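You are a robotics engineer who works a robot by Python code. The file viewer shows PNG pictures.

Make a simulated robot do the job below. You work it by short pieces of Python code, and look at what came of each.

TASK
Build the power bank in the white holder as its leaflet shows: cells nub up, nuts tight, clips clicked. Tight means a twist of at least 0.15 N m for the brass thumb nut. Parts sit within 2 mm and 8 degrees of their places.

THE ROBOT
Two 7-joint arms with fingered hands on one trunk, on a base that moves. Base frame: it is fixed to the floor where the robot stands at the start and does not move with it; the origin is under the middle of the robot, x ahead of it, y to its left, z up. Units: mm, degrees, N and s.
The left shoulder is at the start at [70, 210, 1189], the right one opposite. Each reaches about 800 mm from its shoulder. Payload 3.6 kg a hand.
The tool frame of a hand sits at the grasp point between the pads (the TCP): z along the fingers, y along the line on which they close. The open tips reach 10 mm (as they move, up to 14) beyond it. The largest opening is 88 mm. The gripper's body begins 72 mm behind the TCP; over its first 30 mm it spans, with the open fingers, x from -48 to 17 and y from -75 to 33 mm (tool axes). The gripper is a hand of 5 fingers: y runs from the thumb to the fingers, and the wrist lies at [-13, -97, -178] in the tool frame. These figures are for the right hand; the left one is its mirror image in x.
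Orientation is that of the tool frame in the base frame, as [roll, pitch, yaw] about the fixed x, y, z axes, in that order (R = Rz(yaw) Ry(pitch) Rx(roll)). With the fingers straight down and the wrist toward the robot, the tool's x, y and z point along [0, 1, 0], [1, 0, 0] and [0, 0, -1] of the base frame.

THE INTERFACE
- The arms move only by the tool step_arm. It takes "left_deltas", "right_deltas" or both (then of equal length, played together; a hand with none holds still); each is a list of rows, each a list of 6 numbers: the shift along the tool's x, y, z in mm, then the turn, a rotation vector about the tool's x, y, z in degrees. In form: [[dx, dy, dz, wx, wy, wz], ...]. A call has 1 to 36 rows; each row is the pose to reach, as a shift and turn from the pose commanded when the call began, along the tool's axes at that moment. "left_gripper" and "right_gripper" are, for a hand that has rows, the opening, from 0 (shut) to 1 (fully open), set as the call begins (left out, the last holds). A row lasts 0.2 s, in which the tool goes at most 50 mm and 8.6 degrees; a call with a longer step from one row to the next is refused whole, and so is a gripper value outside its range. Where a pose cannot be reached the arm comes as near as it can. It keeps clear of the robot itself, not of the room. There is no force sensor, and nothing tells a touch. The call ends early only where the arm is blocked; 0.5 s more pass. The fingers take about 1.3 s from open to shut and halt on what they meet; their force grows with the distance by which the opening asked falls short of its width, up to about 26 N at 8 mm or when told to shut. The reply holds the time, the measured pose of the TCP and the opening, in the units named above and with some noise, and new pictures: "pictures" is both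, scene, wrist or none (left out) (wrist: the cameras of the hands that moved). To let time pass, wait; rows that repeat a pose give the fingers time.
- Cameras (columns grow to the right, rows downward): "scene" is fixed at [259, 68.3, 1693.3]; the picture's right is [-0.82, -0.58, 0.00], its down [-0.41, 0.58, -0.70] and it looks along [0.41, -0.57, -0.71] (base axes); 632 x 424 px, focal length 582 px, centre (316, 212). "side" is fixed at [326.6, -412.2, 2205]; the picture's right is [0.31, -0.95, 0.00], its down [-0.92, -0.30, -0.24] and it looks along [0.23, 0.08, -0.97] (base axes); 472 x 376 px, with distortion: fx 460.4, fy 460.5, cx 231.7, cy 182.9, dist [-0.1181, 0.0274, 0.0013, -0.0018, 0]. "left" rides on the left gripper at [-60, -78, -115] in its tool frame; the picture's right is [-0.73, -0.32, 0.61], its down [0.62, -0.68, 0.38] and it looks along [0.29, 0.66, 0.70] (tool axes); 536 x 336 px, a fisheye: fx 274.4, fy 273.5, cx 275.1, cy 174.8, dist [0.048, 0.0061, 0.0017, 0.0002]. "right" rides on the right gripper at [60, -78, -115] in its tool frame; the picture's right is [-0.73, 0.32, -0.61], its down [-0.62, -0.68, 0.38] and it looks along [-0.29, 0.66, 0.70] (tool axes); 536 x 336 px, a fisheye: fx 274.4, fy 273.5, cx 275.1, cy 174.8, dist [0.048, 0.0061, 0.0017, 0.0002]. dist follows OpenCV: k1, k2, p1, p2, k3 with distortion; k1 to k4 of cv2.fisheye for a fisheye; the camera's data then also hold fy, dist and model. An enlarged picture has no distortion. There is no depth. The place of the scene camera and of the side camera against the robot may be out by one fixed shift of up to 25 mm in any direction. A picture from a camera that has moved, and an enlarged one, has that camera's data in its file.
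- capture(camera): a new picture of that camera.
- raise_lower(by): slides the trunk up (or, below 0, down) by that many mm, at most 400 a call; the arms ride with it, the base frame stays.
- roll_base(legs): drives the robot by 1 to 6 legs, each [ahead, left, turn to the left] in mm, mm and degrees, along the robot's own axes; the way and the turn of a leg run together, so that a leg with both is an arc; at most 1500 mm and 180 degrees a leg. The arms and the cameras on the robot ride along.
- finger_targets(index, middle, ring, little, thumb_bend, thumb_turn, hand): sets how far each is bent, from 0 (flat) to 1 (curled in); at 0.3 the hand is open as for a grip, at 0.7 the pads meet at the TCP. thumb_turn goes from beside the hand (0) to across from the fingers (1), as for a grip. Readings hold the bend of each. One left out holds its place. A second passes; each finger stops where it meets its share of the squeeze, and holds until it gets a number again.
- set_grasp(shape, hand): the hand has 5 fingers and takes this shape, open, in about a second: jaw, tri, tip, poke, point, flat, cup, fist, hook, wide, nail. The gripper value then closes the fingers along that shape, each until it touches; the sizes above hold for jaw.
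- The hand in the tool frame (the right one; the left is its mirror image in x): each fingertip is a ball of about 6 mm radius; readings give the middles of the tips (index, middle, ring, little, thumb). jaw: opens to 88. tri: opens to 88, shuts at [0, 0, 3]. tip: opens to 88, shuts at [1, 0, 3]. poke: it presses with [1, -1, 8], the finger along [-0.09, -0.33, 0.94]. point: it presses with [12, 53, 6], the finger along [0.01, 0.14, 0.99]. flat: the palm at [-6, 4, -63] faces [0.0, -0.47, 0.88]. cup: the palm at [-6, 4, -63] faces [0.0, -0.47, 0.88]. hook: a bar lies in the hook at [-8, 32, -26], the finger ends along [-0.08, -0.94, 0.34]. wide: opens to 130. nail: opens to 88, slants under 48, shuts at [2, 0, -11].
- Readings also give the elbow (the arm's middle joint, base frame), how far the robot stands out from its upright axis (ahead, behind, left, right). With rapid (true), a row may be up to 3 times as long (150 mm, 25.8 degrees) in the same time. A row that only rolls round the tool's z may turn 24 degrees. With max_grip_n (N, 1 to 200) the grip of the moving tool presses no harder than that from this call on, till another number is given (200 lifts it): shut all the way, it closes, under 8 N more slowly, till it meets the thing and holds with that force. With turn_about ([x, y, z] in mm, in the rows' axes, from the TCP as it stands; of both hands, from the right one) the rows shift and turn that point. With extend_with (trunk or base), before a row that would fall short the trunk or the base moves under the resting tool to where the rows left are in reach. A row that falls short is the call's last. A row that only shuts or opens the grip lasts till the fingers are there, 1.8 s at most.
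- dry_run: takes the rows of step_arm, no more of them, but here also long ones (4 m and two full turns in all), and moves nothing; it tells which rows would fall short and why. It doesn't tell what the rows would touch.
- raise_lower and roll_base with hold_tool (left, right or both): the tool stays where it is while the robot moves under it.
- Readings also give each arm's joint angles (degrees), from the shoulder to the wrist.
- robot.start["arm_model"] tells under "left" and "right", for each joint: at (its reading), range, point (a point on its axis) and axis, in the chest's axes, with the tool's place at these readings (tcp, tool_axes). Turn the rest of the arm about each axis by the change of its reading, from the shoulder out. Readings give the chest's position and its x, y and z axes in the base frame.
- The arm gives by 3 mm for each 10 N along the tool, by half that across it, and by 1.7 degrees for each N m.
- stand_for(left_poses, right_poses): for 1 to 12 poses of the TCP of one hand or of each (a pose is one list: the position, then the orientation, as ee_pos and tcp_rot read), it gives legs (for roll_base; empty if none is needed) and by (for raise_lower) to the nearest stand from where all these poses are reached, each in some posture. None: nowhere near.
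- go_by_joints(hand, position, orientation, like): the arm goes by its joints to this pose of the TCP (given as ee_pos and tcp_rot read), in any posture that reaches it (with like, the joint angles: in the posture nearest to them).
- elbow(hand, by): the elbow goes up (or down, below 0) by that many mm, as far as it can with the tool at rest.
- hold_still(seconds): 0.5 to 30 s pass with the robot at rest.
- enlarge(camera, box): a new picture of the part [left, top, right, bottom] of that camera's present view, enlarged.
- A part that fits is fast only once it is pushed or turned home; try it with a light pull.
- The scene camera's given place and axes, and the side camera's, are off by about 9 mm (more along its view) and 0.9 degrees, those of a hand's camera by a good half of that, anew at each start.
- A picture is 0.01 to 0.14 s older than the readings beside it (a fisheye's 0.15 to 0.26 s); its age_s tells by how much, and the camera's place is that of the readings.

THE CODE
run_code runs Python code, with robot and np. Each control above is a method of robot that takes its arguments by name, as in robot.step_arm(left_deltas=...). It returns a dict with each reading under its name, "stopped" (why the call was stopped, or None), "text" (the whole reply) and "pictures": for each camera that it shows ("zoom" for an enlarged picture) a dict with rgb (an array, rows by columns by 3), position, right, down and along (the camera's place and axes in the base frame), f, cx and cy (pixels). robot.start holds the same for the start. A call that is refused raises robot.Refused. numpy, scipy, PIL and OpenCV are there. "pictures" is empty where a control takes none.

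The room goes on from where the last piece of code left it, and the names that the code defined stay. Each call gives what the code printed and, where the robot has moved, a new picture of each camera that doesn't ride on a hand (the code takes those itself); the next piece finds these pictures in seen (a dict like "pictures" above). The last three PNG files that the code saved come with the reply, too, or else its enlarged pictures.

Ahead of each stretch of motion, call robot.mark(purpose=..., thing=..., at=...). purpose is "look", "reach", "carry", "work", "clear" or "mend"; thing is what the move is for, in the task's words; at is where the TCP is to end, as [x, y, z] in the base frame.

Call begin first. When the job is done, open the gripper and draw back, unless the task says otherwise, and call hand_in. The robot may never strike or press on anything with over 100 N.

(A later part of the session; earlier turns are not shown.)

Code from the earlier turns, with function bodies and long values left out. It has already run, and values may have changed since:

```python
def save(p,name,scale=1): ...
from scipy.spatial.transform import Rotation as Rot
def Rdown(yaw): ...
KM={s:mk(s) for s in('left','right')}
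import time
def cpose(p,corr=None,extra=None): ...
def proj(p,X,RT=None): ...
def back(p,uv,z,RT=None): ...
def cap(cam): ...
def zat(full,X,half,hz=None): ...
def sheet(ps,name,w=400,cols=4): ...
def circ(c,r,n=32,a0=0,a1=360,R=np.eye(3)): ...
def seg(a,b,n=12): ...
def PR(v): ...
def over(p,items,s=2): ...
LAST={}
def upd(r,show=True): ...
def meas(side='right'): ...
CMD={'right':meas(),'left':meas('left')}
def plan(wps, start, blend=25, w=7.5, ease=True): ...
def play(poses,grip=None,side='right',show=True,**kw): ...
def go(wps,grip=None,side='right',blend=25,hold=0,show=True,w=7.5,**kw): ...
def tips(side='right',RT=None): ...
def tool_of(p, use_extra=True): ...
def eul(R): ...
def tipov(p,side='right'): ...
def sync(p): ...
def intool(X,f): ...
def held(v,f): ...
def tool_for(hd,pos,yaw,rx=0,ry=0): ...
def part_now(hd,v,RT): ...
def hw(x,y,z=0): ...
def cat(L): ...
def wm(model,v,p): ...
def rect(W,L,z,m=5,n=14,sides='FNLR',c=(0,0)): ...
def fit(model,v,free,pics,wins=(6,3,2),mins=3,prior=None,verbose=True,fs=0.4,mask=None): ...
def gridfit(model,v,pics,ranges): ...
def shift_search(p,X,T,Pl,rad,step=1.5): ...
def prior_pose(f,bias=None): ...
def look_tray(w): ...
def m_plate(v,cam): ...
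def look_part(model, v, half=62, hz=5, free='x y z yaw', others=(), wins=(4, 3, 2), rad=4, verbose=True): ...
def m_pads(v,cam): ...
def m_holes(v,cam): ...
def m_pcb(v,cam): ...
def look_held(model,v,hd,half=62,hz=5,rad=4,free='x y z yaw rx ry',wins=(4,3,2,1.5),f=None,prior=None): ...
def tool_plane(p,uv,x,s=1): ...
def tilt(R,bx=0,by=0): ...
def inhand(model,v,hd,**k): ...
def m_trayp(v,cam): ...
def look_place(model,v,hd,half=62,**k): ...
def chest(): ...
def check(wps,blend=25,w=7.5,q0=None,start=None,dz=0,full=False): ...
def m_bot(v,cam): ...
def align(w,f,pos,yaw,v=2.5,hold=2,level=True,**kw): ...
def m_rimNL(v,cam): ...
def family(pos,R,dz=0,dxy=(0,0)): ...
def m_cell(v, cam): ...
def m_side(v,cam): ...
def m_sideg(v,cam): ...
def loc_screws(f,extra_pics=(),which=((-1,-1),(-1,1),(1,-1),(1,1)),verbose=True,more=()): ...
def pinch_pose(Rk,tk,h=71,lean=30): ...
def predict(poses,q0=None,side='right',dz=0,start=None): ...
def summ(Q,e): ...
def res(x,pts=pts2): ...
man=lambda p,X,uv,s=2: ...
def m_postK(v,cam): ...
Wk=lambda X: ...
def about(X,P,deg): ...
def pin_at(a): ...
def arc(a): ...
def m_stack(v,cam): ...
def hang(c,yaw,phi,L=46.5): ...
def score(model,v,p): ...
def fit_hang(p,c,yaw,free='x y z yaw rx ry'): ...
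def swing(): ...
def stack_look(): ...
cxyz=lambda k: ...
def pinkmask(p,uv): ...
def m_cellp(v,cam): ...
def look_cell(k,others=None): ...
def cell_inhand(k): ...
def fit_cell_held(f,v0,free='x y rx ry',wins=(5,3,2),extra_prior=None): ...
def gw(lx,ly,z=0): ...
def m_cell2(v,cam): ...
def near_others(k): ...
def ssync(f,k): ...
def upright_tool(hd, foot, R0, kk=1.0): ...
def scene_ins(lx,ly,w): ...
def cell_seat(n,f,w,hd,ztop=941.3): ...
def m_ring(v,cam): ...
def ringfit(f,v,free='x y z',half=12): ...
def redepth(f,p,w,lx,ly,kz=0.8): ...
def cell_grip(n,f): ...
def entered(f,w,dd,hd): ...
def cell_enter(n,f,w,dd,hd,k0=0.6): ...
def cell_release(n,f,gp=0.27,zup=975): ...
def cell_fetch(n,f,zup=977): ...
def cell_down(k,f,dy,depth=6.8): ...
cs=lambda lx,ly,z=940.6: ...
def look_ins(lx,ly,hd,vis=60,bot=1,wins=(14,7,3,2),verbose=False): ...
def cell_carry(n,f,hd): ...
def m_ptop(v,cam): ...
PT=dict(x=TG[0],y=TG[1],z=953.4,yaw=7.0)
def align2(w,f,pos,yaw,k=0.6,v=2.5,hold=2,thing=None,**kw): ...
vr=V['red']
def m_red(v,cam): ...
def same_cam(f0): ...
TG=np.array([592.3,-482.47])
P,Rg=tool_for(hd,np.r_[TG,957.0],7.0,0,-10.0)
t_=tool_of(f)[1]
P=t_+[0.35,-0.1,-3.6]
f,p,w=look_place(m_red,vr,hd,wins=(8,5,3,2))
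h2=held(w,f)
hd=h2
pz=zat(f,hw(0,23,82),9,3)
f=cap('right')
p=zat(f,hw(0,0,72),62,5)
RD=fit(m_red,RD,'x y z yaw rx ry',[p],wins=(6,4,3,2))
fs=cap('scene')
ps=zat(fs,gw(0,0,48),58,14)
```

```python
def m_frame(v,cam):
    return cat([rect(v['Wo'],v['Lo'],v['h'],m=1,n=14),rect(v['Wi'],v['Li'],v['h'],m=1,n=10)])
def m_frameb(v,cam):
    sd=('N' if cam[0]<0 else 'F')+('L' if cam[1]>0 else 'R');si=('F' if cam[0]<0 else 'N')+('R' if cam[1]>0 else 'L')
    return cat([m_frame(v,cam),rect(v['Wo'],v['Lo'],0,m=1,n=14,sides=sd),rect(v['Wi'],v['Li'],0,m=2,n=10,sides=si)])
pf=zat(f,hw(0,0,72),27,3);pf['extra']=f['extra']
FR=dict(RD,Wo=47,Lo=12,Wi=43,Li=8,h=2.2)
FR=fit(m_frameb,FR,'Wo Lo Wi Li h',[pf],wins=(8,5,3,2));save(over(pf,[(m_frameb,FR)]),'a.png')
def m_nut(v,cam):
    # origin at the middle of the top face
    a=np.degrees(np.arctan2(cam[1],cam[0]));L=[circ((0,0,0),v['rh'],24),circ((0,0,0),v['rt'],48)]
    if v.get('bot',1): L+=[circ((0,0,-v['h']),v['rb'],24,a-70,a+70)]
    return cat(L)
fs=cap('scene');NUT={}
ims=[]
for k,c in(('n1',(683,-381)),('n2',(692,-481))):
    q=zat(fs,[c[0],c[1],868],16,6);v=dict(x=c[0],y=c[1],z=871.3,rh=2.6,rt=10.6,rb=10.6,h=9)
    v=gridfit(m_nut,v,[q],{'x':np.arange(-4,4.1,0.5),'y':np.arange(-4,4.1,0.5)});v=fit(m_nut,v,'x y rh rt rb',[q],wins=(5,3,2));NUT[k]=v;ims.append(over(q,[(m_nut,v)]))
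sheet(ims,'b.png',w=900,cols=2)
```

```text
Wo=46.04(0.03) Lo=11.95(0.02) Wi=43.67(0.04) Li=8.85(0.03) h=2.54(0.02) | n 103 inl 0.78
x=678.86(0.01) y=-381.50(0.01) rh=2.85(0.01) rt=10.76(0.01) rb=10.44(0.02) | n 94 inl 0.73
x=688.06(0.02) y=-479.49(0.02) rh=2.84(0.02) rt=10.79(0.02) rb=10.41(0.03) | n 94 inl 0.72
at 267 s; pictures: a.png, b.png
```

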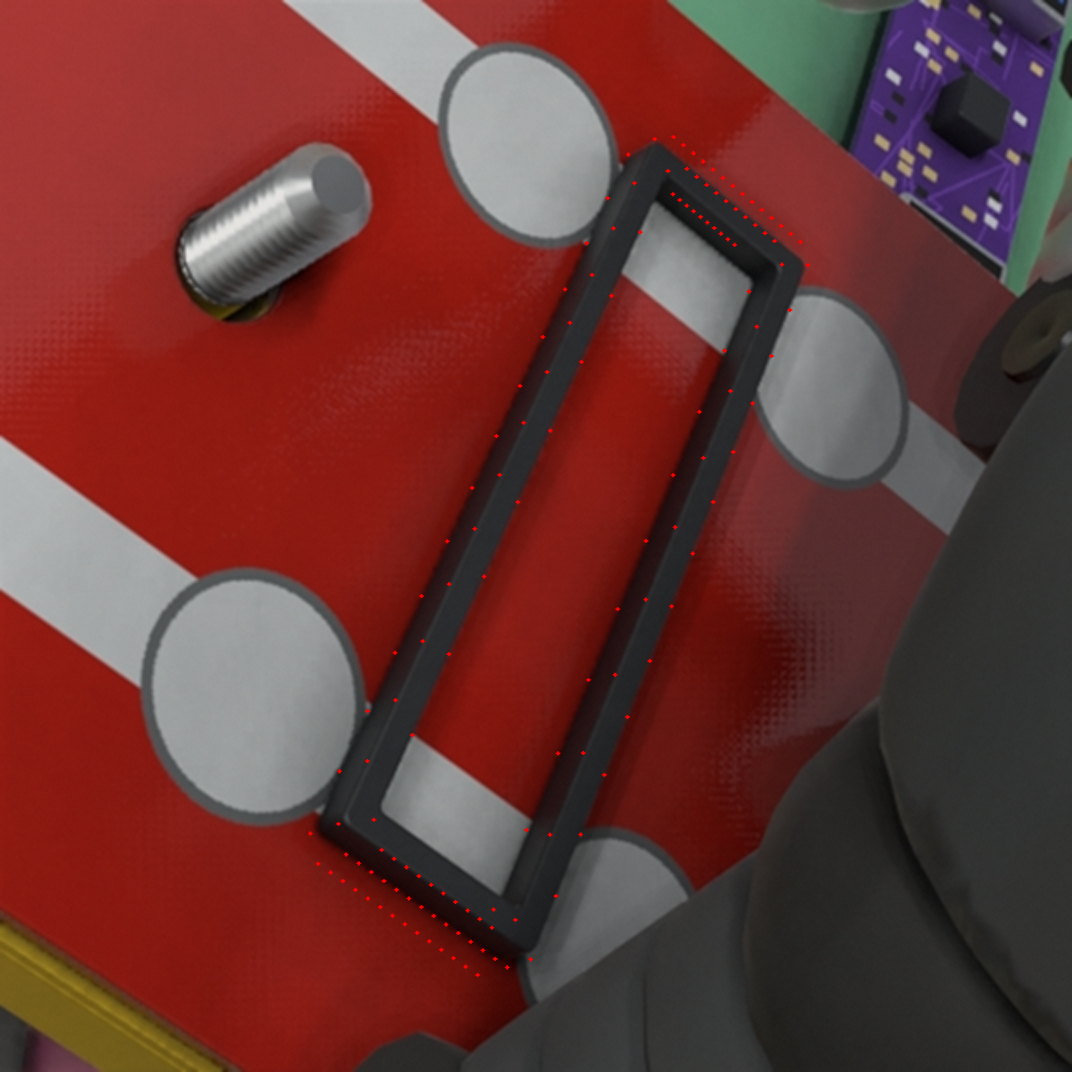

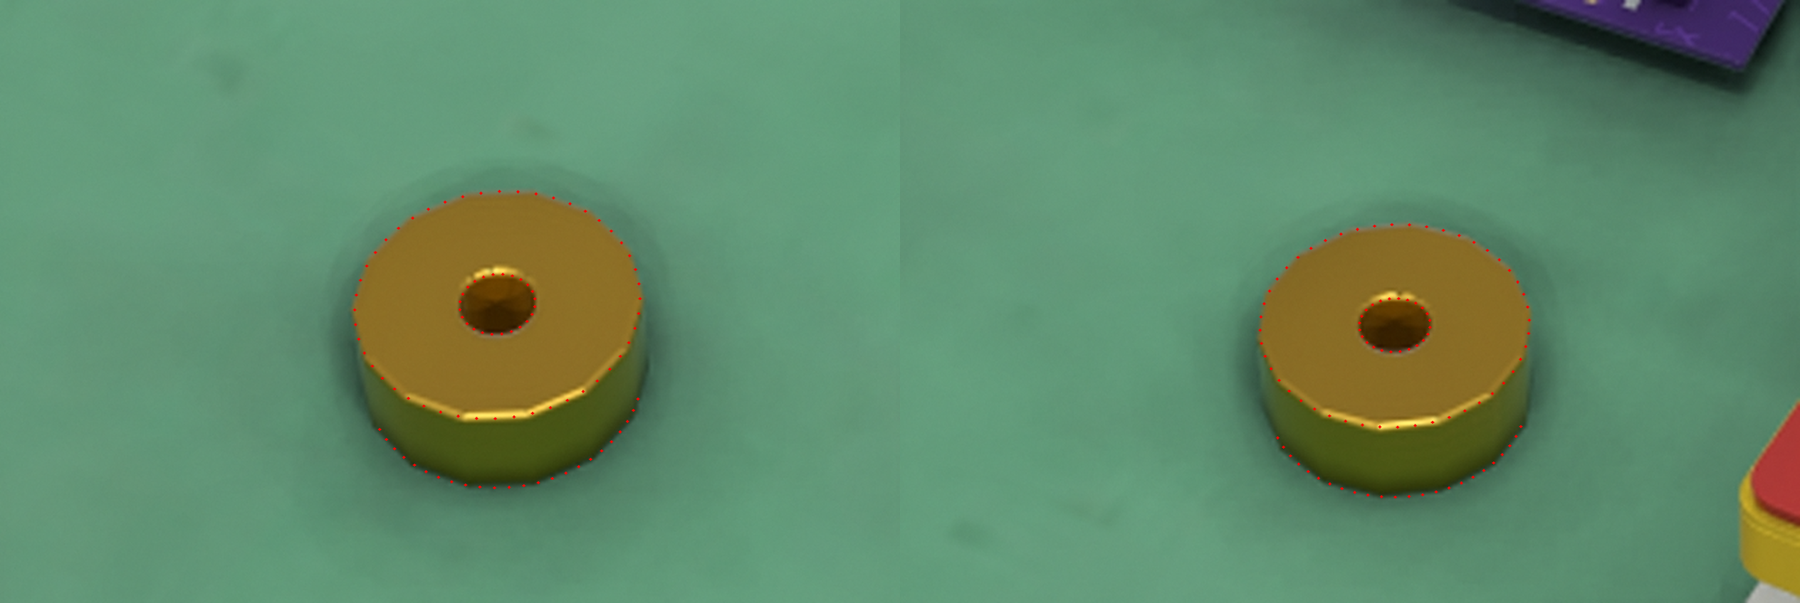

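```python
q0=np.array(LAST['right_joint angles']);rg=KM['right'][5]
def yaw_sweep(pos,dz=0,q=None,start=None,dxy=(0,0),verbose=True):
    st=CMD['right'] if start is None else start;d3=np.array([dxy[0],dxy[1],dz])
    st=(st[0],st[1]+d3)
    ps=plan([(pos,Rdown(7),20)],st);Q,el,e=predict(ps,q0 if q is None else q,start=st,dz=d3);qc=Q[-1];out={}
    for sg in(1,-1):
        ps=[(Rdown(7+sg*a),pos) for a in range(6,200,6)];Q,el,e=predict(ps,qc,start=(Rdown(7),pos),dz=d3)
        m=np.minimum(Q-rg[:,0],rg[:,1]-Q).min(1);bad=np.where((m<3)|(np.abs(Q[:,5])<16))[0];i=(bad[0]-1) if len(bad) else len(Q)-1
        out[sg]=(7+sg*6*i,Q[i].round(0),el[max(i-1,0)].round(0))
    if verbose: print('dz',dz,'mid',qc.round(0),'| +',*out[1],'| -',*out[-1])
for sy in(23,-23):
    pos=hw(0,sy,84)
    for dz in(-120,-60,0,60,120,170): yaw_sweep(pos,dz)
```

```text
dz -120 mid [103. 118. -92. 132.  80. -66.  20.] | + 61 [108. 110. -97. 111. 115. -77. -48.] [ 269. -586. 1076.] | - -17 [102. 115. -92. 138.  64. -77.  53.] [ 243. -584. 1083.]
dz -60 mid [ 101.  119. -103.  132.   71.  -56.   22.] | + 79 [ 107.  106. -108.  104.  120.  -76.  -72.] [ 293. -586. 1139.] | - -29 [ 103.  113. -107.  139.   48.  -78.   72.] [ 255. -585. 1135.]
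dz 0 mid [ 100.  118. -116.  129.   60.  -46.   26.] | + 97 [ 105.   98. -120.   97.  124.  -76.  -95.] [ 332. -583. 1206.] | - -35 [ 110.  111. -127.  137.   35.  -76.   83.] [ 269. -584. 1178.]
dz 60 mid [ 103.  115. -130.  124.   49.  -37.   32.] | + 121 [ 102.   84. -132.   87.  129.  -77. -122.] [ 396. -565. 1276.] | - -23 [ 118.  115. -144.  130.   27.  -62.   72.] [ 253. -577. 1210.]
dz 120 mid [ 112.  111. -147.  117.   36.  -29.   43.] | + 1 [  98.   62. -144.   90.  102.  -80. -172.] [ 276. -585. 1302.] | - 13 [ 105.   62. -147.   84.  126.  -73.  172.] [ 263. -581. 1282.]
dz 170 mid [ 101.   95. -147.  110.   -2.  -21.   91.] | + 1 [  91.   55. -147.   83.  -73.   71.    5.] [ 348. -579. 1370.] | - 13 [  94.   55. -147.   76.  134.  -67.  172.] [ 355. -577. 1370.]
dz -120 mid [102. 120. -91. 123.  84. -65.  10.] | + 55 [108. 111. -96. 104. 115. -78. -50.] [ 264. -586. 1076.] | - -23 [100. 117. -90. 131.  64. -76.  51.] [ 233. -583. 1085.]
dz -60 mid [ 100.  121. -102.  123.   78.  -54.   10.] | + 67 [ 108.  109. -107.   99.  118.  -75.  -68.] [ 277. -586. 1134.] | - -35 [ 102.  115. -105.  133.   49.  -76.   70.] [ 244. -584. 1136.]
dz 0 mid [  99.  119. -113.  121.   70.  -43.   13.] | + 85 [ 109.  101. -121.   90.  124.  -76.  -92.] [ 315. -585. 1199.] | - -41 [ 109.  113. -124.  130.   37.  -75.   81.] [ 257. -583. 1177.]
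dz 60 mid [ 100.  115. -126.  116.   62.  -32.   18.] | + 109 [ 109.   87. -140.   79.  134.  -76. -122.] [ 384. -570. 1275.] | - -35 [ 120.  116. -142.  125.   28.  -65.   76.] [ 250. -575. 1205.]
dz 120 mid [ 106.  110. -142.  109.   51.  -23.   28.] | + 13 [  97.  107. -136.  107.   62.  -17.   16.] [ 279. -586. 1315.] | - 7 [ 106.  110. -142.  109.   51.  -23.   28.] [ 254. -580. 1282.]
dz 170 mid [ 110.  103. -147.  103.   26.  -14.   57.] | + 1 [  85.   61. -138.   76.  -78.   76.   -2.] [ 323. -583. 1365.] | - 13 [  88.   57. -147.   64.  135.  -72.  172.] [ 307. -584. 1356.]
at 267 s; pictures: none, as the robot has not moved
```

```python
for k in NUT:
    v=NUT[k];t=cpose(fs)[1];c=np.array([v['x'],v['y'],v['z']]);c=t+(c-t)*(870.35-t[2])/(c[2]-t[2]);v.update(x=c[0],y=c[1],z=870.35,h=8,rt=10.75,rb=10.7,rh=2.85)
nxyz=lambda k:np.array([NUT[k]['x'],NUT[k]['y'],NUT[k]['z']])
t0=tool_of(f)[1];ssync(f,0.6);c=nxyz('n1');Rn=Rdown(25);P=np.r_[c[:2],893]
wps=[(np.r_[t0[:2],970],None,12),(np.r_[t0[:2],978]+[22,28,0],Rdown(12),28),(np.r_[P[:2],958]+[-4,-4,0],Rn,30),(P,Rn,18)]
Q=check(wps,blend=12);assert np.abs(Q[:,5]).min()>18
robot.mark(purpose='reach',thing='brass thumb nut 1',at=list(map(float,P)))
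go(wps,blend=12,hold=0)
upd(robot.set_grasp(shape='tri',hand='right'));print(LAST['right_fingertips'])
def look_nut_mat(k):
    time.sleep(0.3);f=cap('right');obs=loc_screws(f,which=((1,1),(-1,1),(1,-1)),verbose=False);v=NUT[k]
    p=zat(f,nxyz(k)-[0,0,3],17,5);p['extra']=f['extra']
    D=shift_search(p,*wm(m_nut,v,p),4*p['f']/np.linalg.norm(nxyz(k)-p['position']),2);c=back(p,proj(p,nxyz(k))+D,v['z'])[0]
    w=fit(m_nut,dict(v,x=c[0],y=c[1]),'x y',[p],wins=(10,5,3));print('screws',len(obs),'nut in tool',intool([w['x'],w['y'],w['z']],f).round(2));return f,p,w
f,p,w=look_nut_mat('n1');fit(m_nut,w,'x y rh rt h',[p],wins=(5,3));save(over(p,[(m_nut,w)]),'a.png');save(f,'b.png',2)
```

```text
arm err [ 0.36 -0.36 -0.09]
rows 11 min|q6| 27 max step 6 margin 19 err 0.0 end q [  94.   88. -124.  112.   60.  -27.   27.] elbow [ 379. -571. 1211.]
t 269.3 stop None pos [677.9, -381.4, 893.5] rot [179.9, -0.2, 115.0] open 80.2 q [90.9, 89.0, -119.9, 113.1, 59.9, -28.3, 27.1] elbow [373.2, -570.7, 1210.5] chest z 1221.8
   off cmd [-1.46  0.64  0.5 ] [ 0.22 -0.01 -0.  ]
t 270.2 stop None pos [678.1, -381.5, 893.5] rot [179.9, -0.2, 115.0] open 80.8 q [90.9, 89.0, -119.9, 113.1, 59.9, -28.3, 27.1] elbow [373.2, -570.7, 1210.5] chest z 1221.8
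[[7.1, 47.0, 3.2], [-7.7, 46.1, 4.6], [-21.6, -5.9, -46.4], [-31.0, -7.3, -52.7], [0.6, -50.1, 0.6]]
x=679.26(0.01) y=-381.84(0.01) | n 94 inl 0.67
screws 0 nut in tool [[-1.68  1.08 22.87]]
x=679.29(0.02) y=-381.85(0.01) rh=2.87(0.02) rt=10.80(0.01) h=8.77(0.05) | n 95 inl 0.75
at 271 s; pictures: scene, side, a.png, b.png
```

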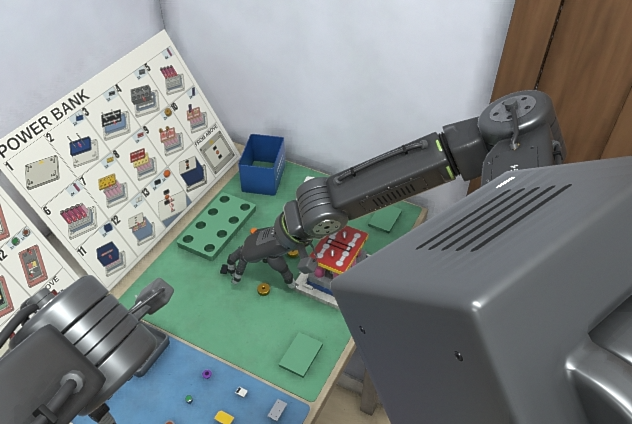

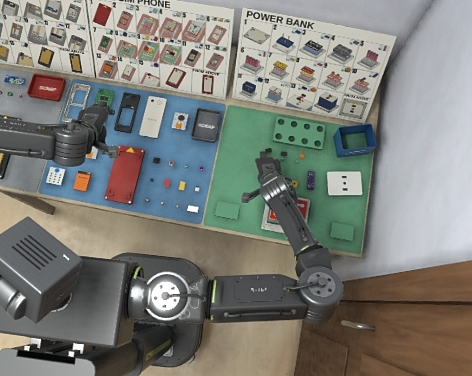

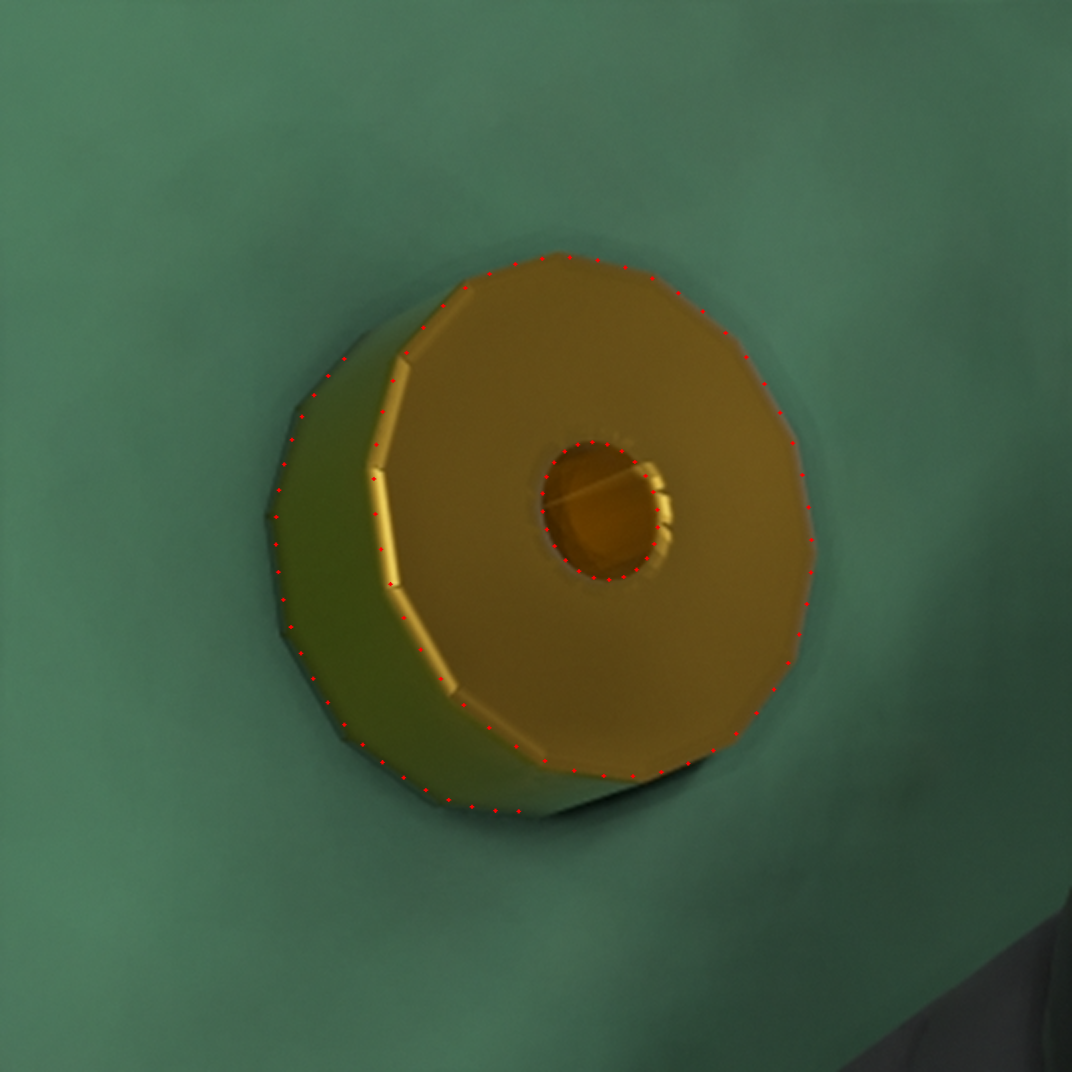

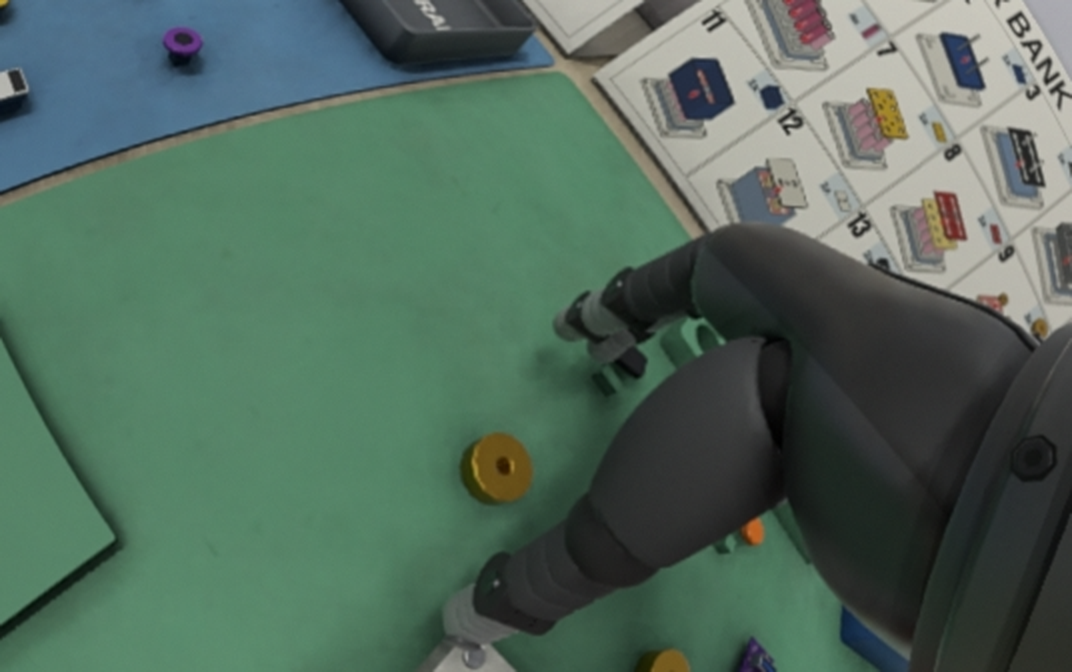

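```python
def poly(R,z,a,sel,n=4,N=14):
    L=[]
    for i in range(N):
        a0,a1=np.radians([i*360/N,(i+1)*360/N]);am=np.degrees((a0+a1)/2);d=abs((am-a+180)%360-180)
        if sel(d):
            A=np.array([R*np.cos(a0),R*np.sin(a0),z]);B=np.array([R*np.cos(a1),R*np.sin(a1),z]);L.append(seg(A+(B-A)*0.12,A+(B-A)*0.88,n))
    return cat(L)
def m_nutp(v,cam):
    a=v['az'];L=[circ((0,0,0),v['rh'],20)] if v.get('hole',1) else []
    L+=[poly(v['R'],-0.35,a,lambda d:d>95),poly(v['R'],-v['h'],a,lambda d:d<72)]
    return cat(L)
def setaz(v,p): R,t=PR(v);c=R.T@(cpose(p)[1]-t);return dict(v,az=float(np.degrees(np.arctan2(c[1],c[0]))))
def nutfit(v,p,free='x y yaw',wins=(6,4,2.5),search=True,**k):
    if search: v=max([setaz(dict(v,yaw=v.get('yaw',0)+y),p) for y in np.arange(-12.5,13,1.5)],key=lambda u:score(m_nutp,u,p))
    v=fit(m_nutp,setaz(v,p),free,[p],wins=wins,**k);return v
NV=nutfit(dict(w,R=11.0,h=8.8,rh=2.87,yaw=0.),p,'x y yaw R h rh');save(over(p,[(m_nutp,NV)]),'a.png')
c=np.array([NV['x'],NV['y'],NV['z']]);ssync(f,0.5);P=np.r_[c[:2],872.3]-Rn@np.array([0.2,0.9,0])
robot.mark(purpose='reach',thing='brass thumb nut 1',at=list(map(float,P)))
go([(np.r_[P[:2],884],Rn,5),(P,Rn,5)],grip=0.40,blend=3,hold=2,show=False)
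def look_nut(v,free='x y yaw',f=None,rad=4,**k):
    if f is None: time.sleep(0.3);f=cap('right');prior_pose(f)
    c=np.array([v['x'],v['y'],v['z']]);p=zat(f,c-[0,0,3],17,5);p['extra']=f['extra'];v=setaz(v,p)
    D=shift_search(p,*wm(m_nut,dict(v,rt=10.75,rb=10.8),p),rad*p['f']/np.linalg.norm(c-p['position']),2);c=back(p,proj(p,c)+D,v['z'])[0]
    w=nutfit(dict(v,x=c[0],y=c[1]),p,free,**k);print('   nut in tool',intool([w['x'],w['y'],w['z']],f).round(2),'open',LAST['right_opening']);return f,p,w
f,p,w=look_nut(NV,'x y z yaw');save(over(p,[(m_nutp,w),tipov(p)]),'b.png');print(LAST['right_fingertips'],LAST['right_ee_pos'])
```

```text
x=679.35(0.02) y=-381.88(0.01) yaw=11.31(0.41) R=11.14(0.02) h=8.48(0.07) rh=2.90(0.02) | n 70 inl 0.96
   arm err [-1.75  1.18  0.23]
x=679.14(0.08) y=-382.49(0.02) z=870.76(0.10) yaw=11.42(0.41) | n 71 inl 0.79
   nut in tool [[0.05 0.88 1.45]] open 35.4
[[6.0, 24.3, 4.1], [-7.2, 22.8, 2.3], [-20.2, -6.4, -46.7], [-31.0, -7.3, -52.7], [0.0, -24.0, 2.2]] [679.2, -383.1, 872.4]
at 273 s; pictures: scene, side, a.png, b.png
```

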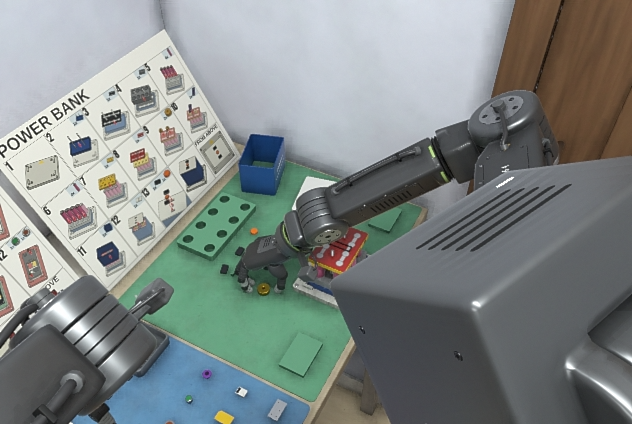

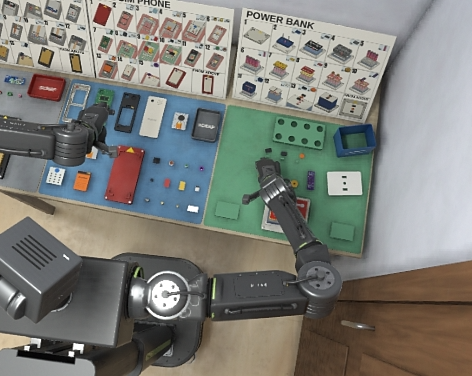

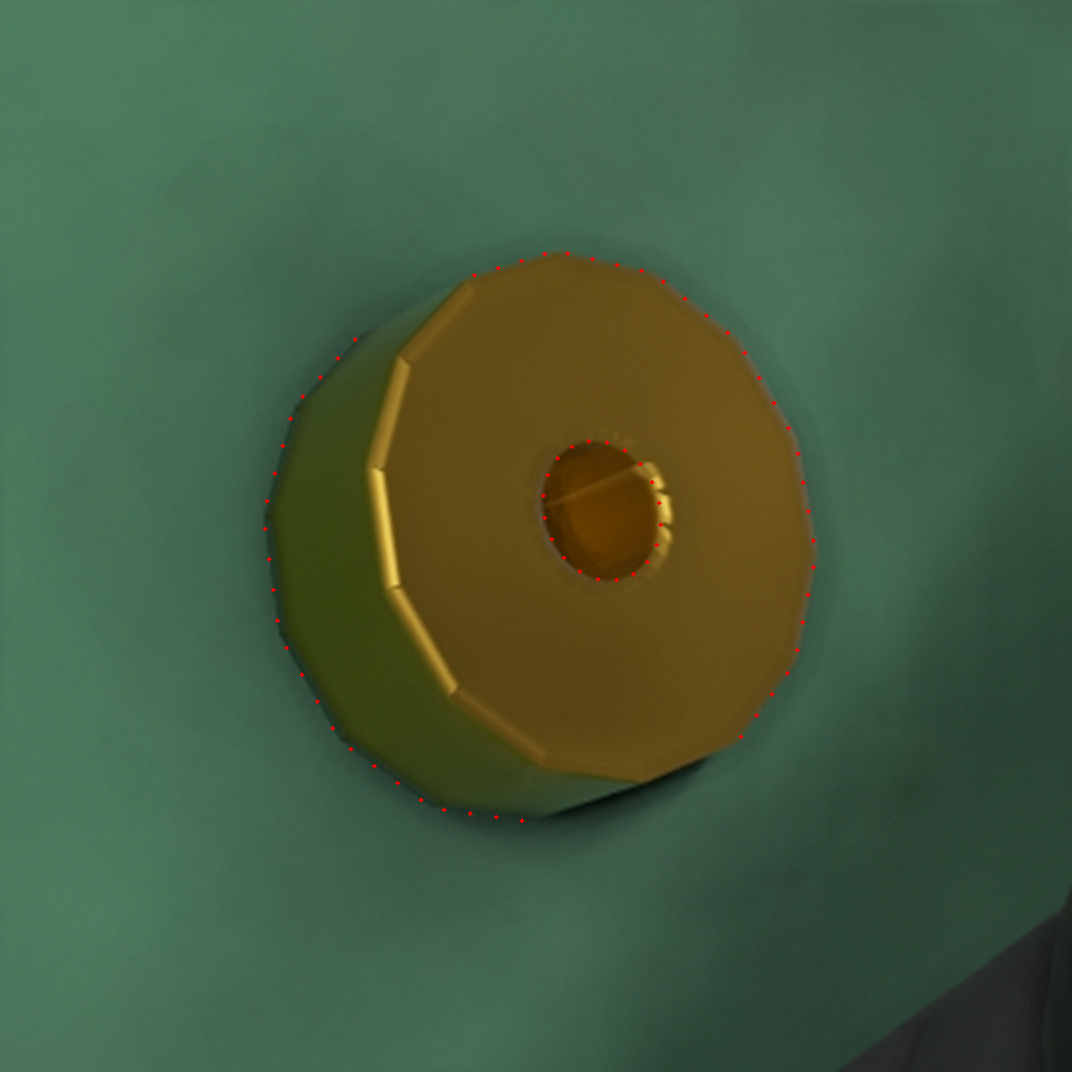

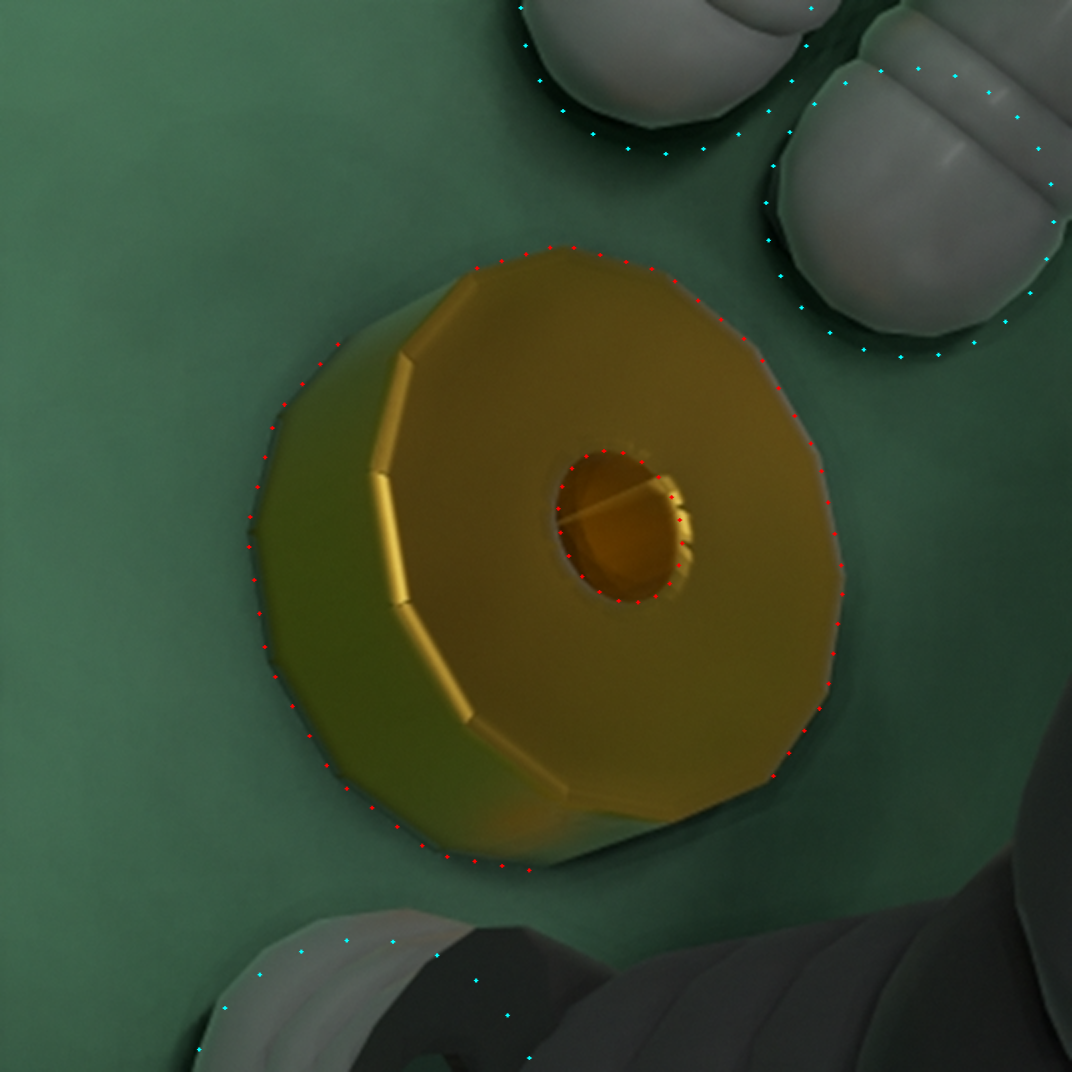

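```python
play([CMD['right']],grip=0.0,max_grip_n=9)
f=same_cam(f);f,p,w=look_nut(w,'x y z yaw rx ry',f=f);hd=held(w,f);save(over(p,[(m_nutp,w),tipov(p)]),'b.png');print(LAST['right_fingertips'])
```

```text
t 274.2 stop None pos [679.0, -383.2, 872.6] rot [179.9, -0.2, 115.0] open 13.7 q [88.0, 86.8, -121.1, 110.6, 55.8, -24.5, 31.1] elbow [385.2, -568.3, 1206.9] chest z 1221.8
   off cmd [ 0.38 -0.76  0.3 ] [ 0.22 -0.01 -0.  ]
x=676.12(0.11) y=-384.17(0.03) z=870.34(0.15) yaw=12.65(0.52) rx=-0.30(0.24) ry=-0.95(0.29) | n 57 inl 0.81
   nut in tool [[-0.21 -2.56  1.87]] open 13.7
[[6.7, 10.9, 3.6], [-6.9, 10.9, 2.8], [-21.2, -6.9, -48.5], [-30.9, -6.7, -52.8], [-0.5, -16.7, 3.0]]
at 274 s; pictures: scene, side, b.png
```

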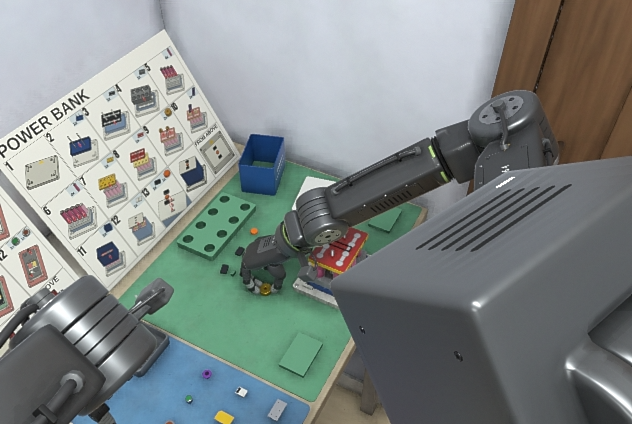

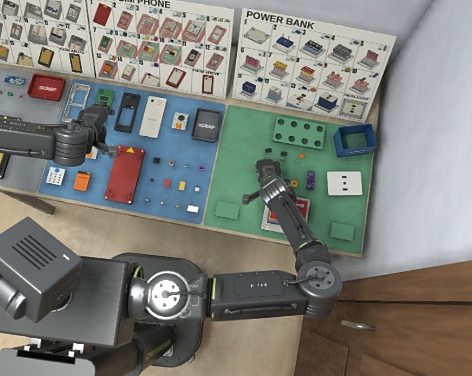

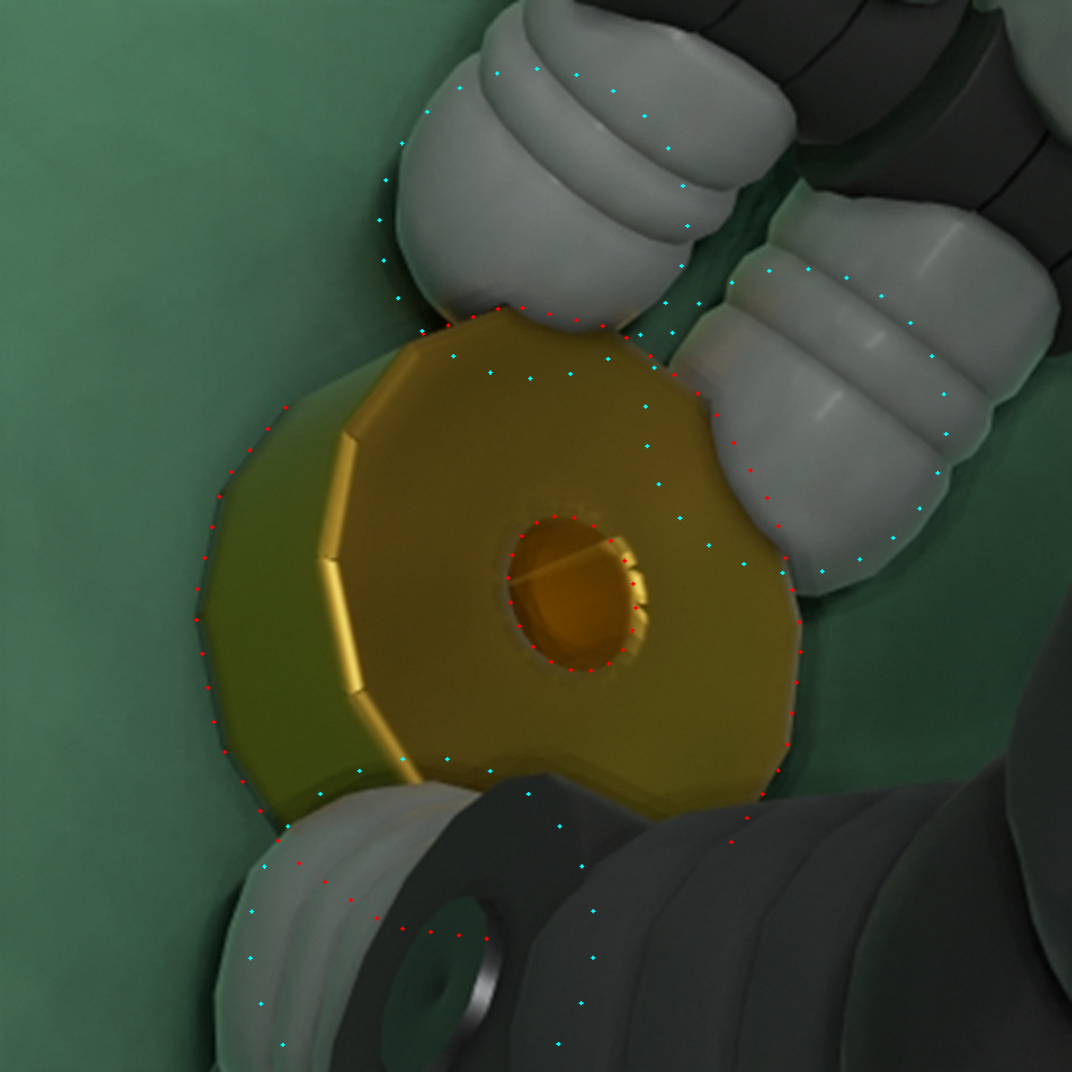

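```python
ssync(f,0.5);R0,t0=CMD['right'];PT.update(x=592.55,y=-482.45)
def post(sy,z=953.4): return np.r_[(PR(PT)[0]@[0,sy,0]+PR(PT)[1])[:2],z]
Rg=Rdown(86);P=post(23,953.4+8.5+4.5)-Rg@hd[1]
wps=[(t0+[0,0,25],None,12),(np.r_[t0[:2],972]+[-14,-12,0],Rdown(50),24),(P+[4,4,9],Rg,22),(P,Rg,6)]
Q=check(wps,blend=15,w=8);assert np.abs(Q[:,5]).min()>18
robot.mark(purpose='carry',thing='brass thumb nut 1',at=list(map(float,P)))
go(wps,blend=15,hold=2,w=8)
def look_nut_post(hd,free='x y z yaw rx ry',**k):
    time.sleep(0.3);f=cap('right');obs=loc_screws(f,verbose=False);print('screws',len(obs),'tool',tool_of(f)[1].round(2),eul(tool_of(f)[0]).round(2),'-reading',(tool_of(f)[1]-meas()[1]).round(1))
    return look_nut(part_now(hd,NV,tool_of(f)),free,f=f,**k)
f,p,w=look_nut_post(hd);print('post',post(23));save(over(p,[(m_nutp,w),(m_ptop,PT)]),'a.png');save(over(f,[(m_ptop,PT)]),'b.png')
fs=cap('scene');ps=zat(fs,post(23),30,15);save(over(ps,[(m_ptop,PT),(m_nutp,setaz(w,ps))]),'c.png')
```

```text
arm err [-0.25 -0.47 -0.09]
rows 13 min|q6| 24 max step 21 margin 9 err 0.0 end q [ 101.  102. -112.  101.  123.  -72.  -84.] elbow [ 310. -586. 1204.]
t 277.4 stop None pos [590.4, -457.9, 968.2] rot [-179.9, 0.2, 176.1] open 14.5 q [103.0, 102.5, -113.8, 101.6, 122.2, -72.0, -83.5] elbow [311.3, -584.2, 1202.7] chest z 1223.0
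   off cmd [ 0.68 -0.85 -0.07] [-0.11 -0.19  0.1 ]
screws 2 tool [ 590.8  -458.82  968.37] [-179.82    0.09  176.12] -reading [ 0.4 -0.9  0.2]
x=590.46(0.06) y=-459.98(0.07) z=966.71(0.12) yaw=76.91(0.47) rx=-4.07(0.21) ry=-0.06(0.24) | n 52 inl 0.90
   nut in tool [[ 0.26 -1.18  1.67]] open 14.5
post [ 589.75 -459.62  953.4 ]
at 277 s; pictures: scene, side, a.png, b.png, c.png
```

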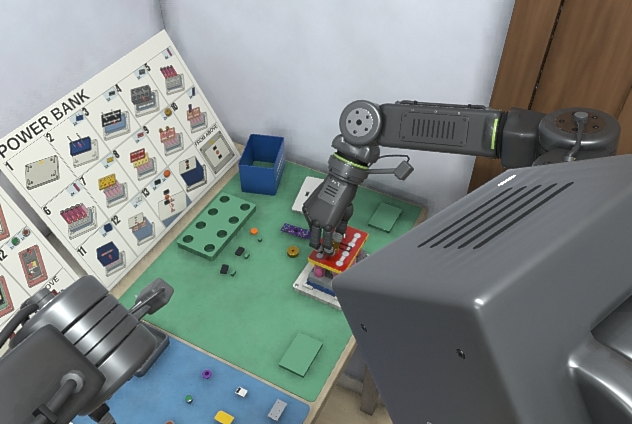

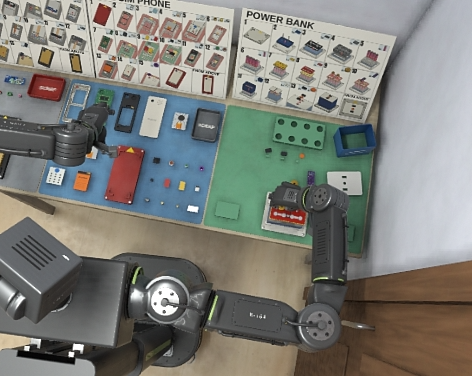

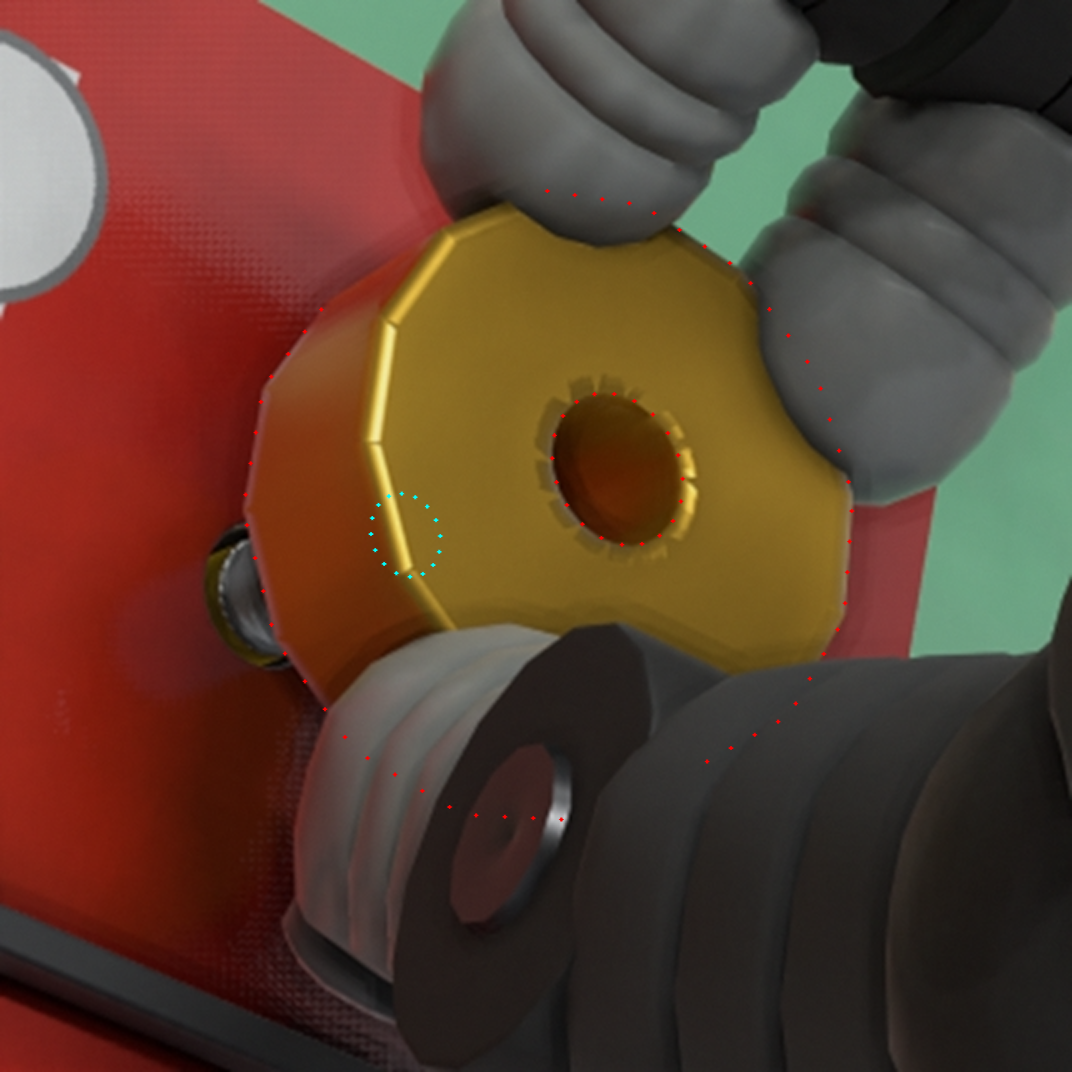

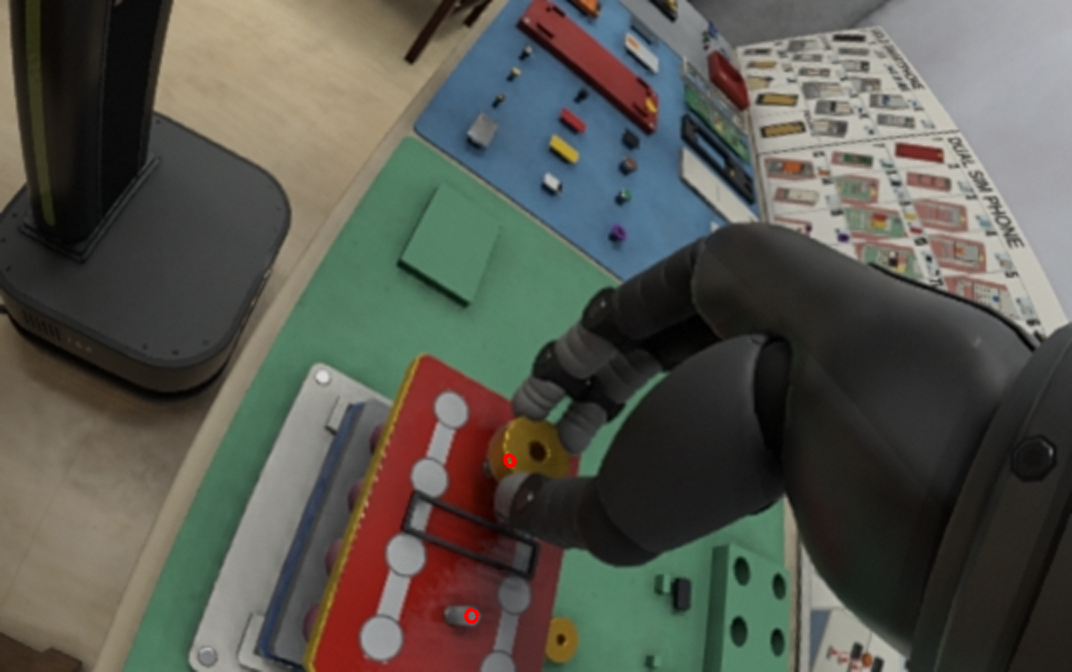

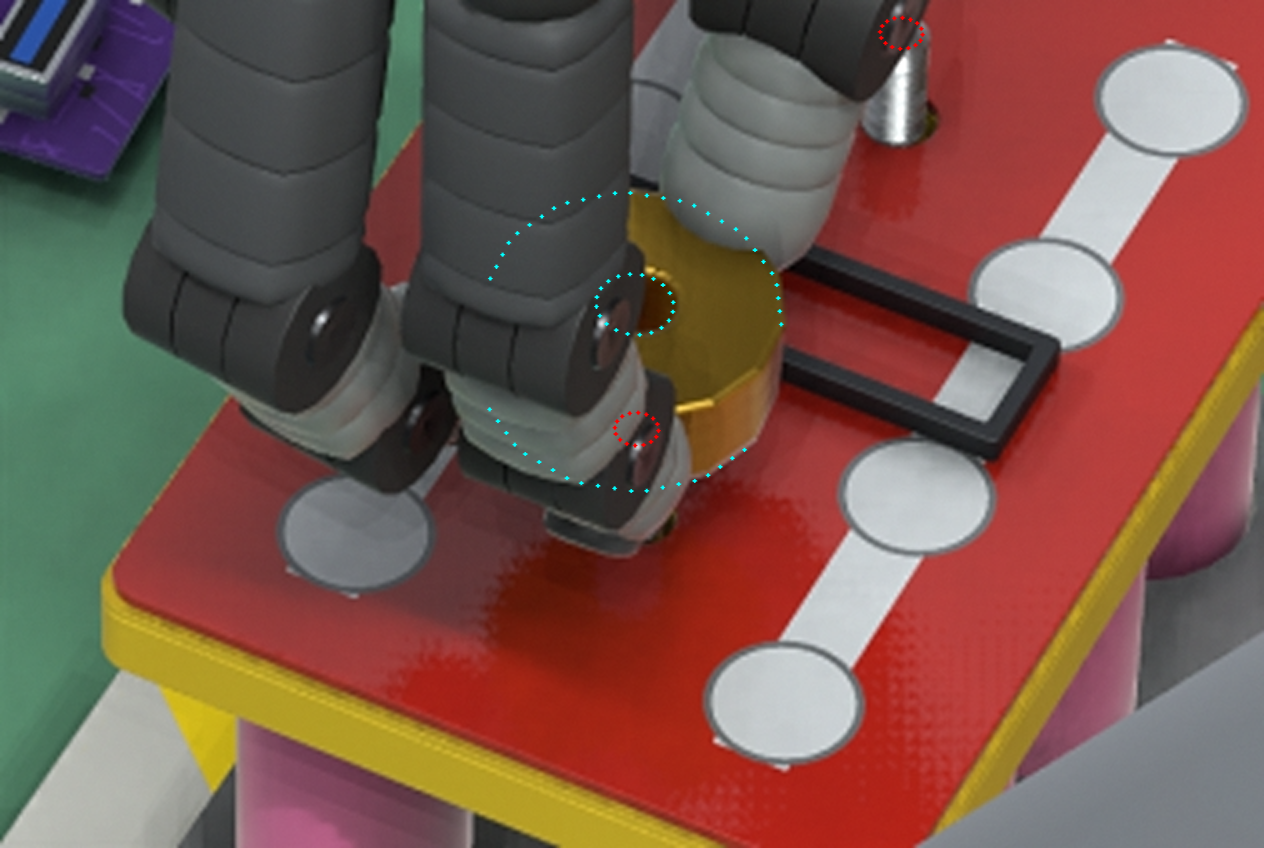

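```python
def nut_tool(hd,bottom,R0,kk):
    ax=R0@hd[0][:,2];R=Rot.from_rotvec(kk*np.cross(ax,[0,0,1])).as_matrix()@R0
    return bottom-R@(hd[1]+hd[0]@[0,0,-8.5]),R
hd=held(w,f);Rv=tool_of(f)[0];ssync(f,0.6);P,Rg=nut_tool(hd,post(23,954.6),Rv,0.7);Rg=Rg@Rv.T@CMD['right'][0]
robot.mark(purpose='carry',thing='brass thumb nut 1',at=list(map(float,P)))
go([(P,Rg,2.5)],hold=2,w=1.5,show=False)
f,p,w=look_nut_post(hd);R,t=PR(w);print('post-bottom',post(23)-(t+R@[0,0,-8.5]),LAST['right_joint angles']);save(over(p,[(m_nutp,w),(m_ptop,PT)]),'a.png')
pr=zat(f,post(-23),12,8);pr['extra']=f['extra'];save(over(pr,[(m_ptop,PT)]),'b.png')
```

```text
arm err [ 1.08 -1.78  0.1 ]
screws 2 tool [ 590.47 -458.71  964.37] [179.88  -2.79 176.09] -reading [ 1.3  0.8 -0.5]
x=590.13(0.05) y=-459.91(0.07) z=962.74(0.12) yaw=77.58(0.43) rx=0.79(0.20) ry=0.20(0.24) | n 58 inl 0.88
   nut in tool [[ 0.18 -1.22  1.64]] open 14.6
post-bottom [-0.26  0.3  -0.84] [102.3, 100.7, -114.5, 99.5, 123.8, -73.3, -83.2]
at 279 s; pictures: scene, side, a.png, b.png
```

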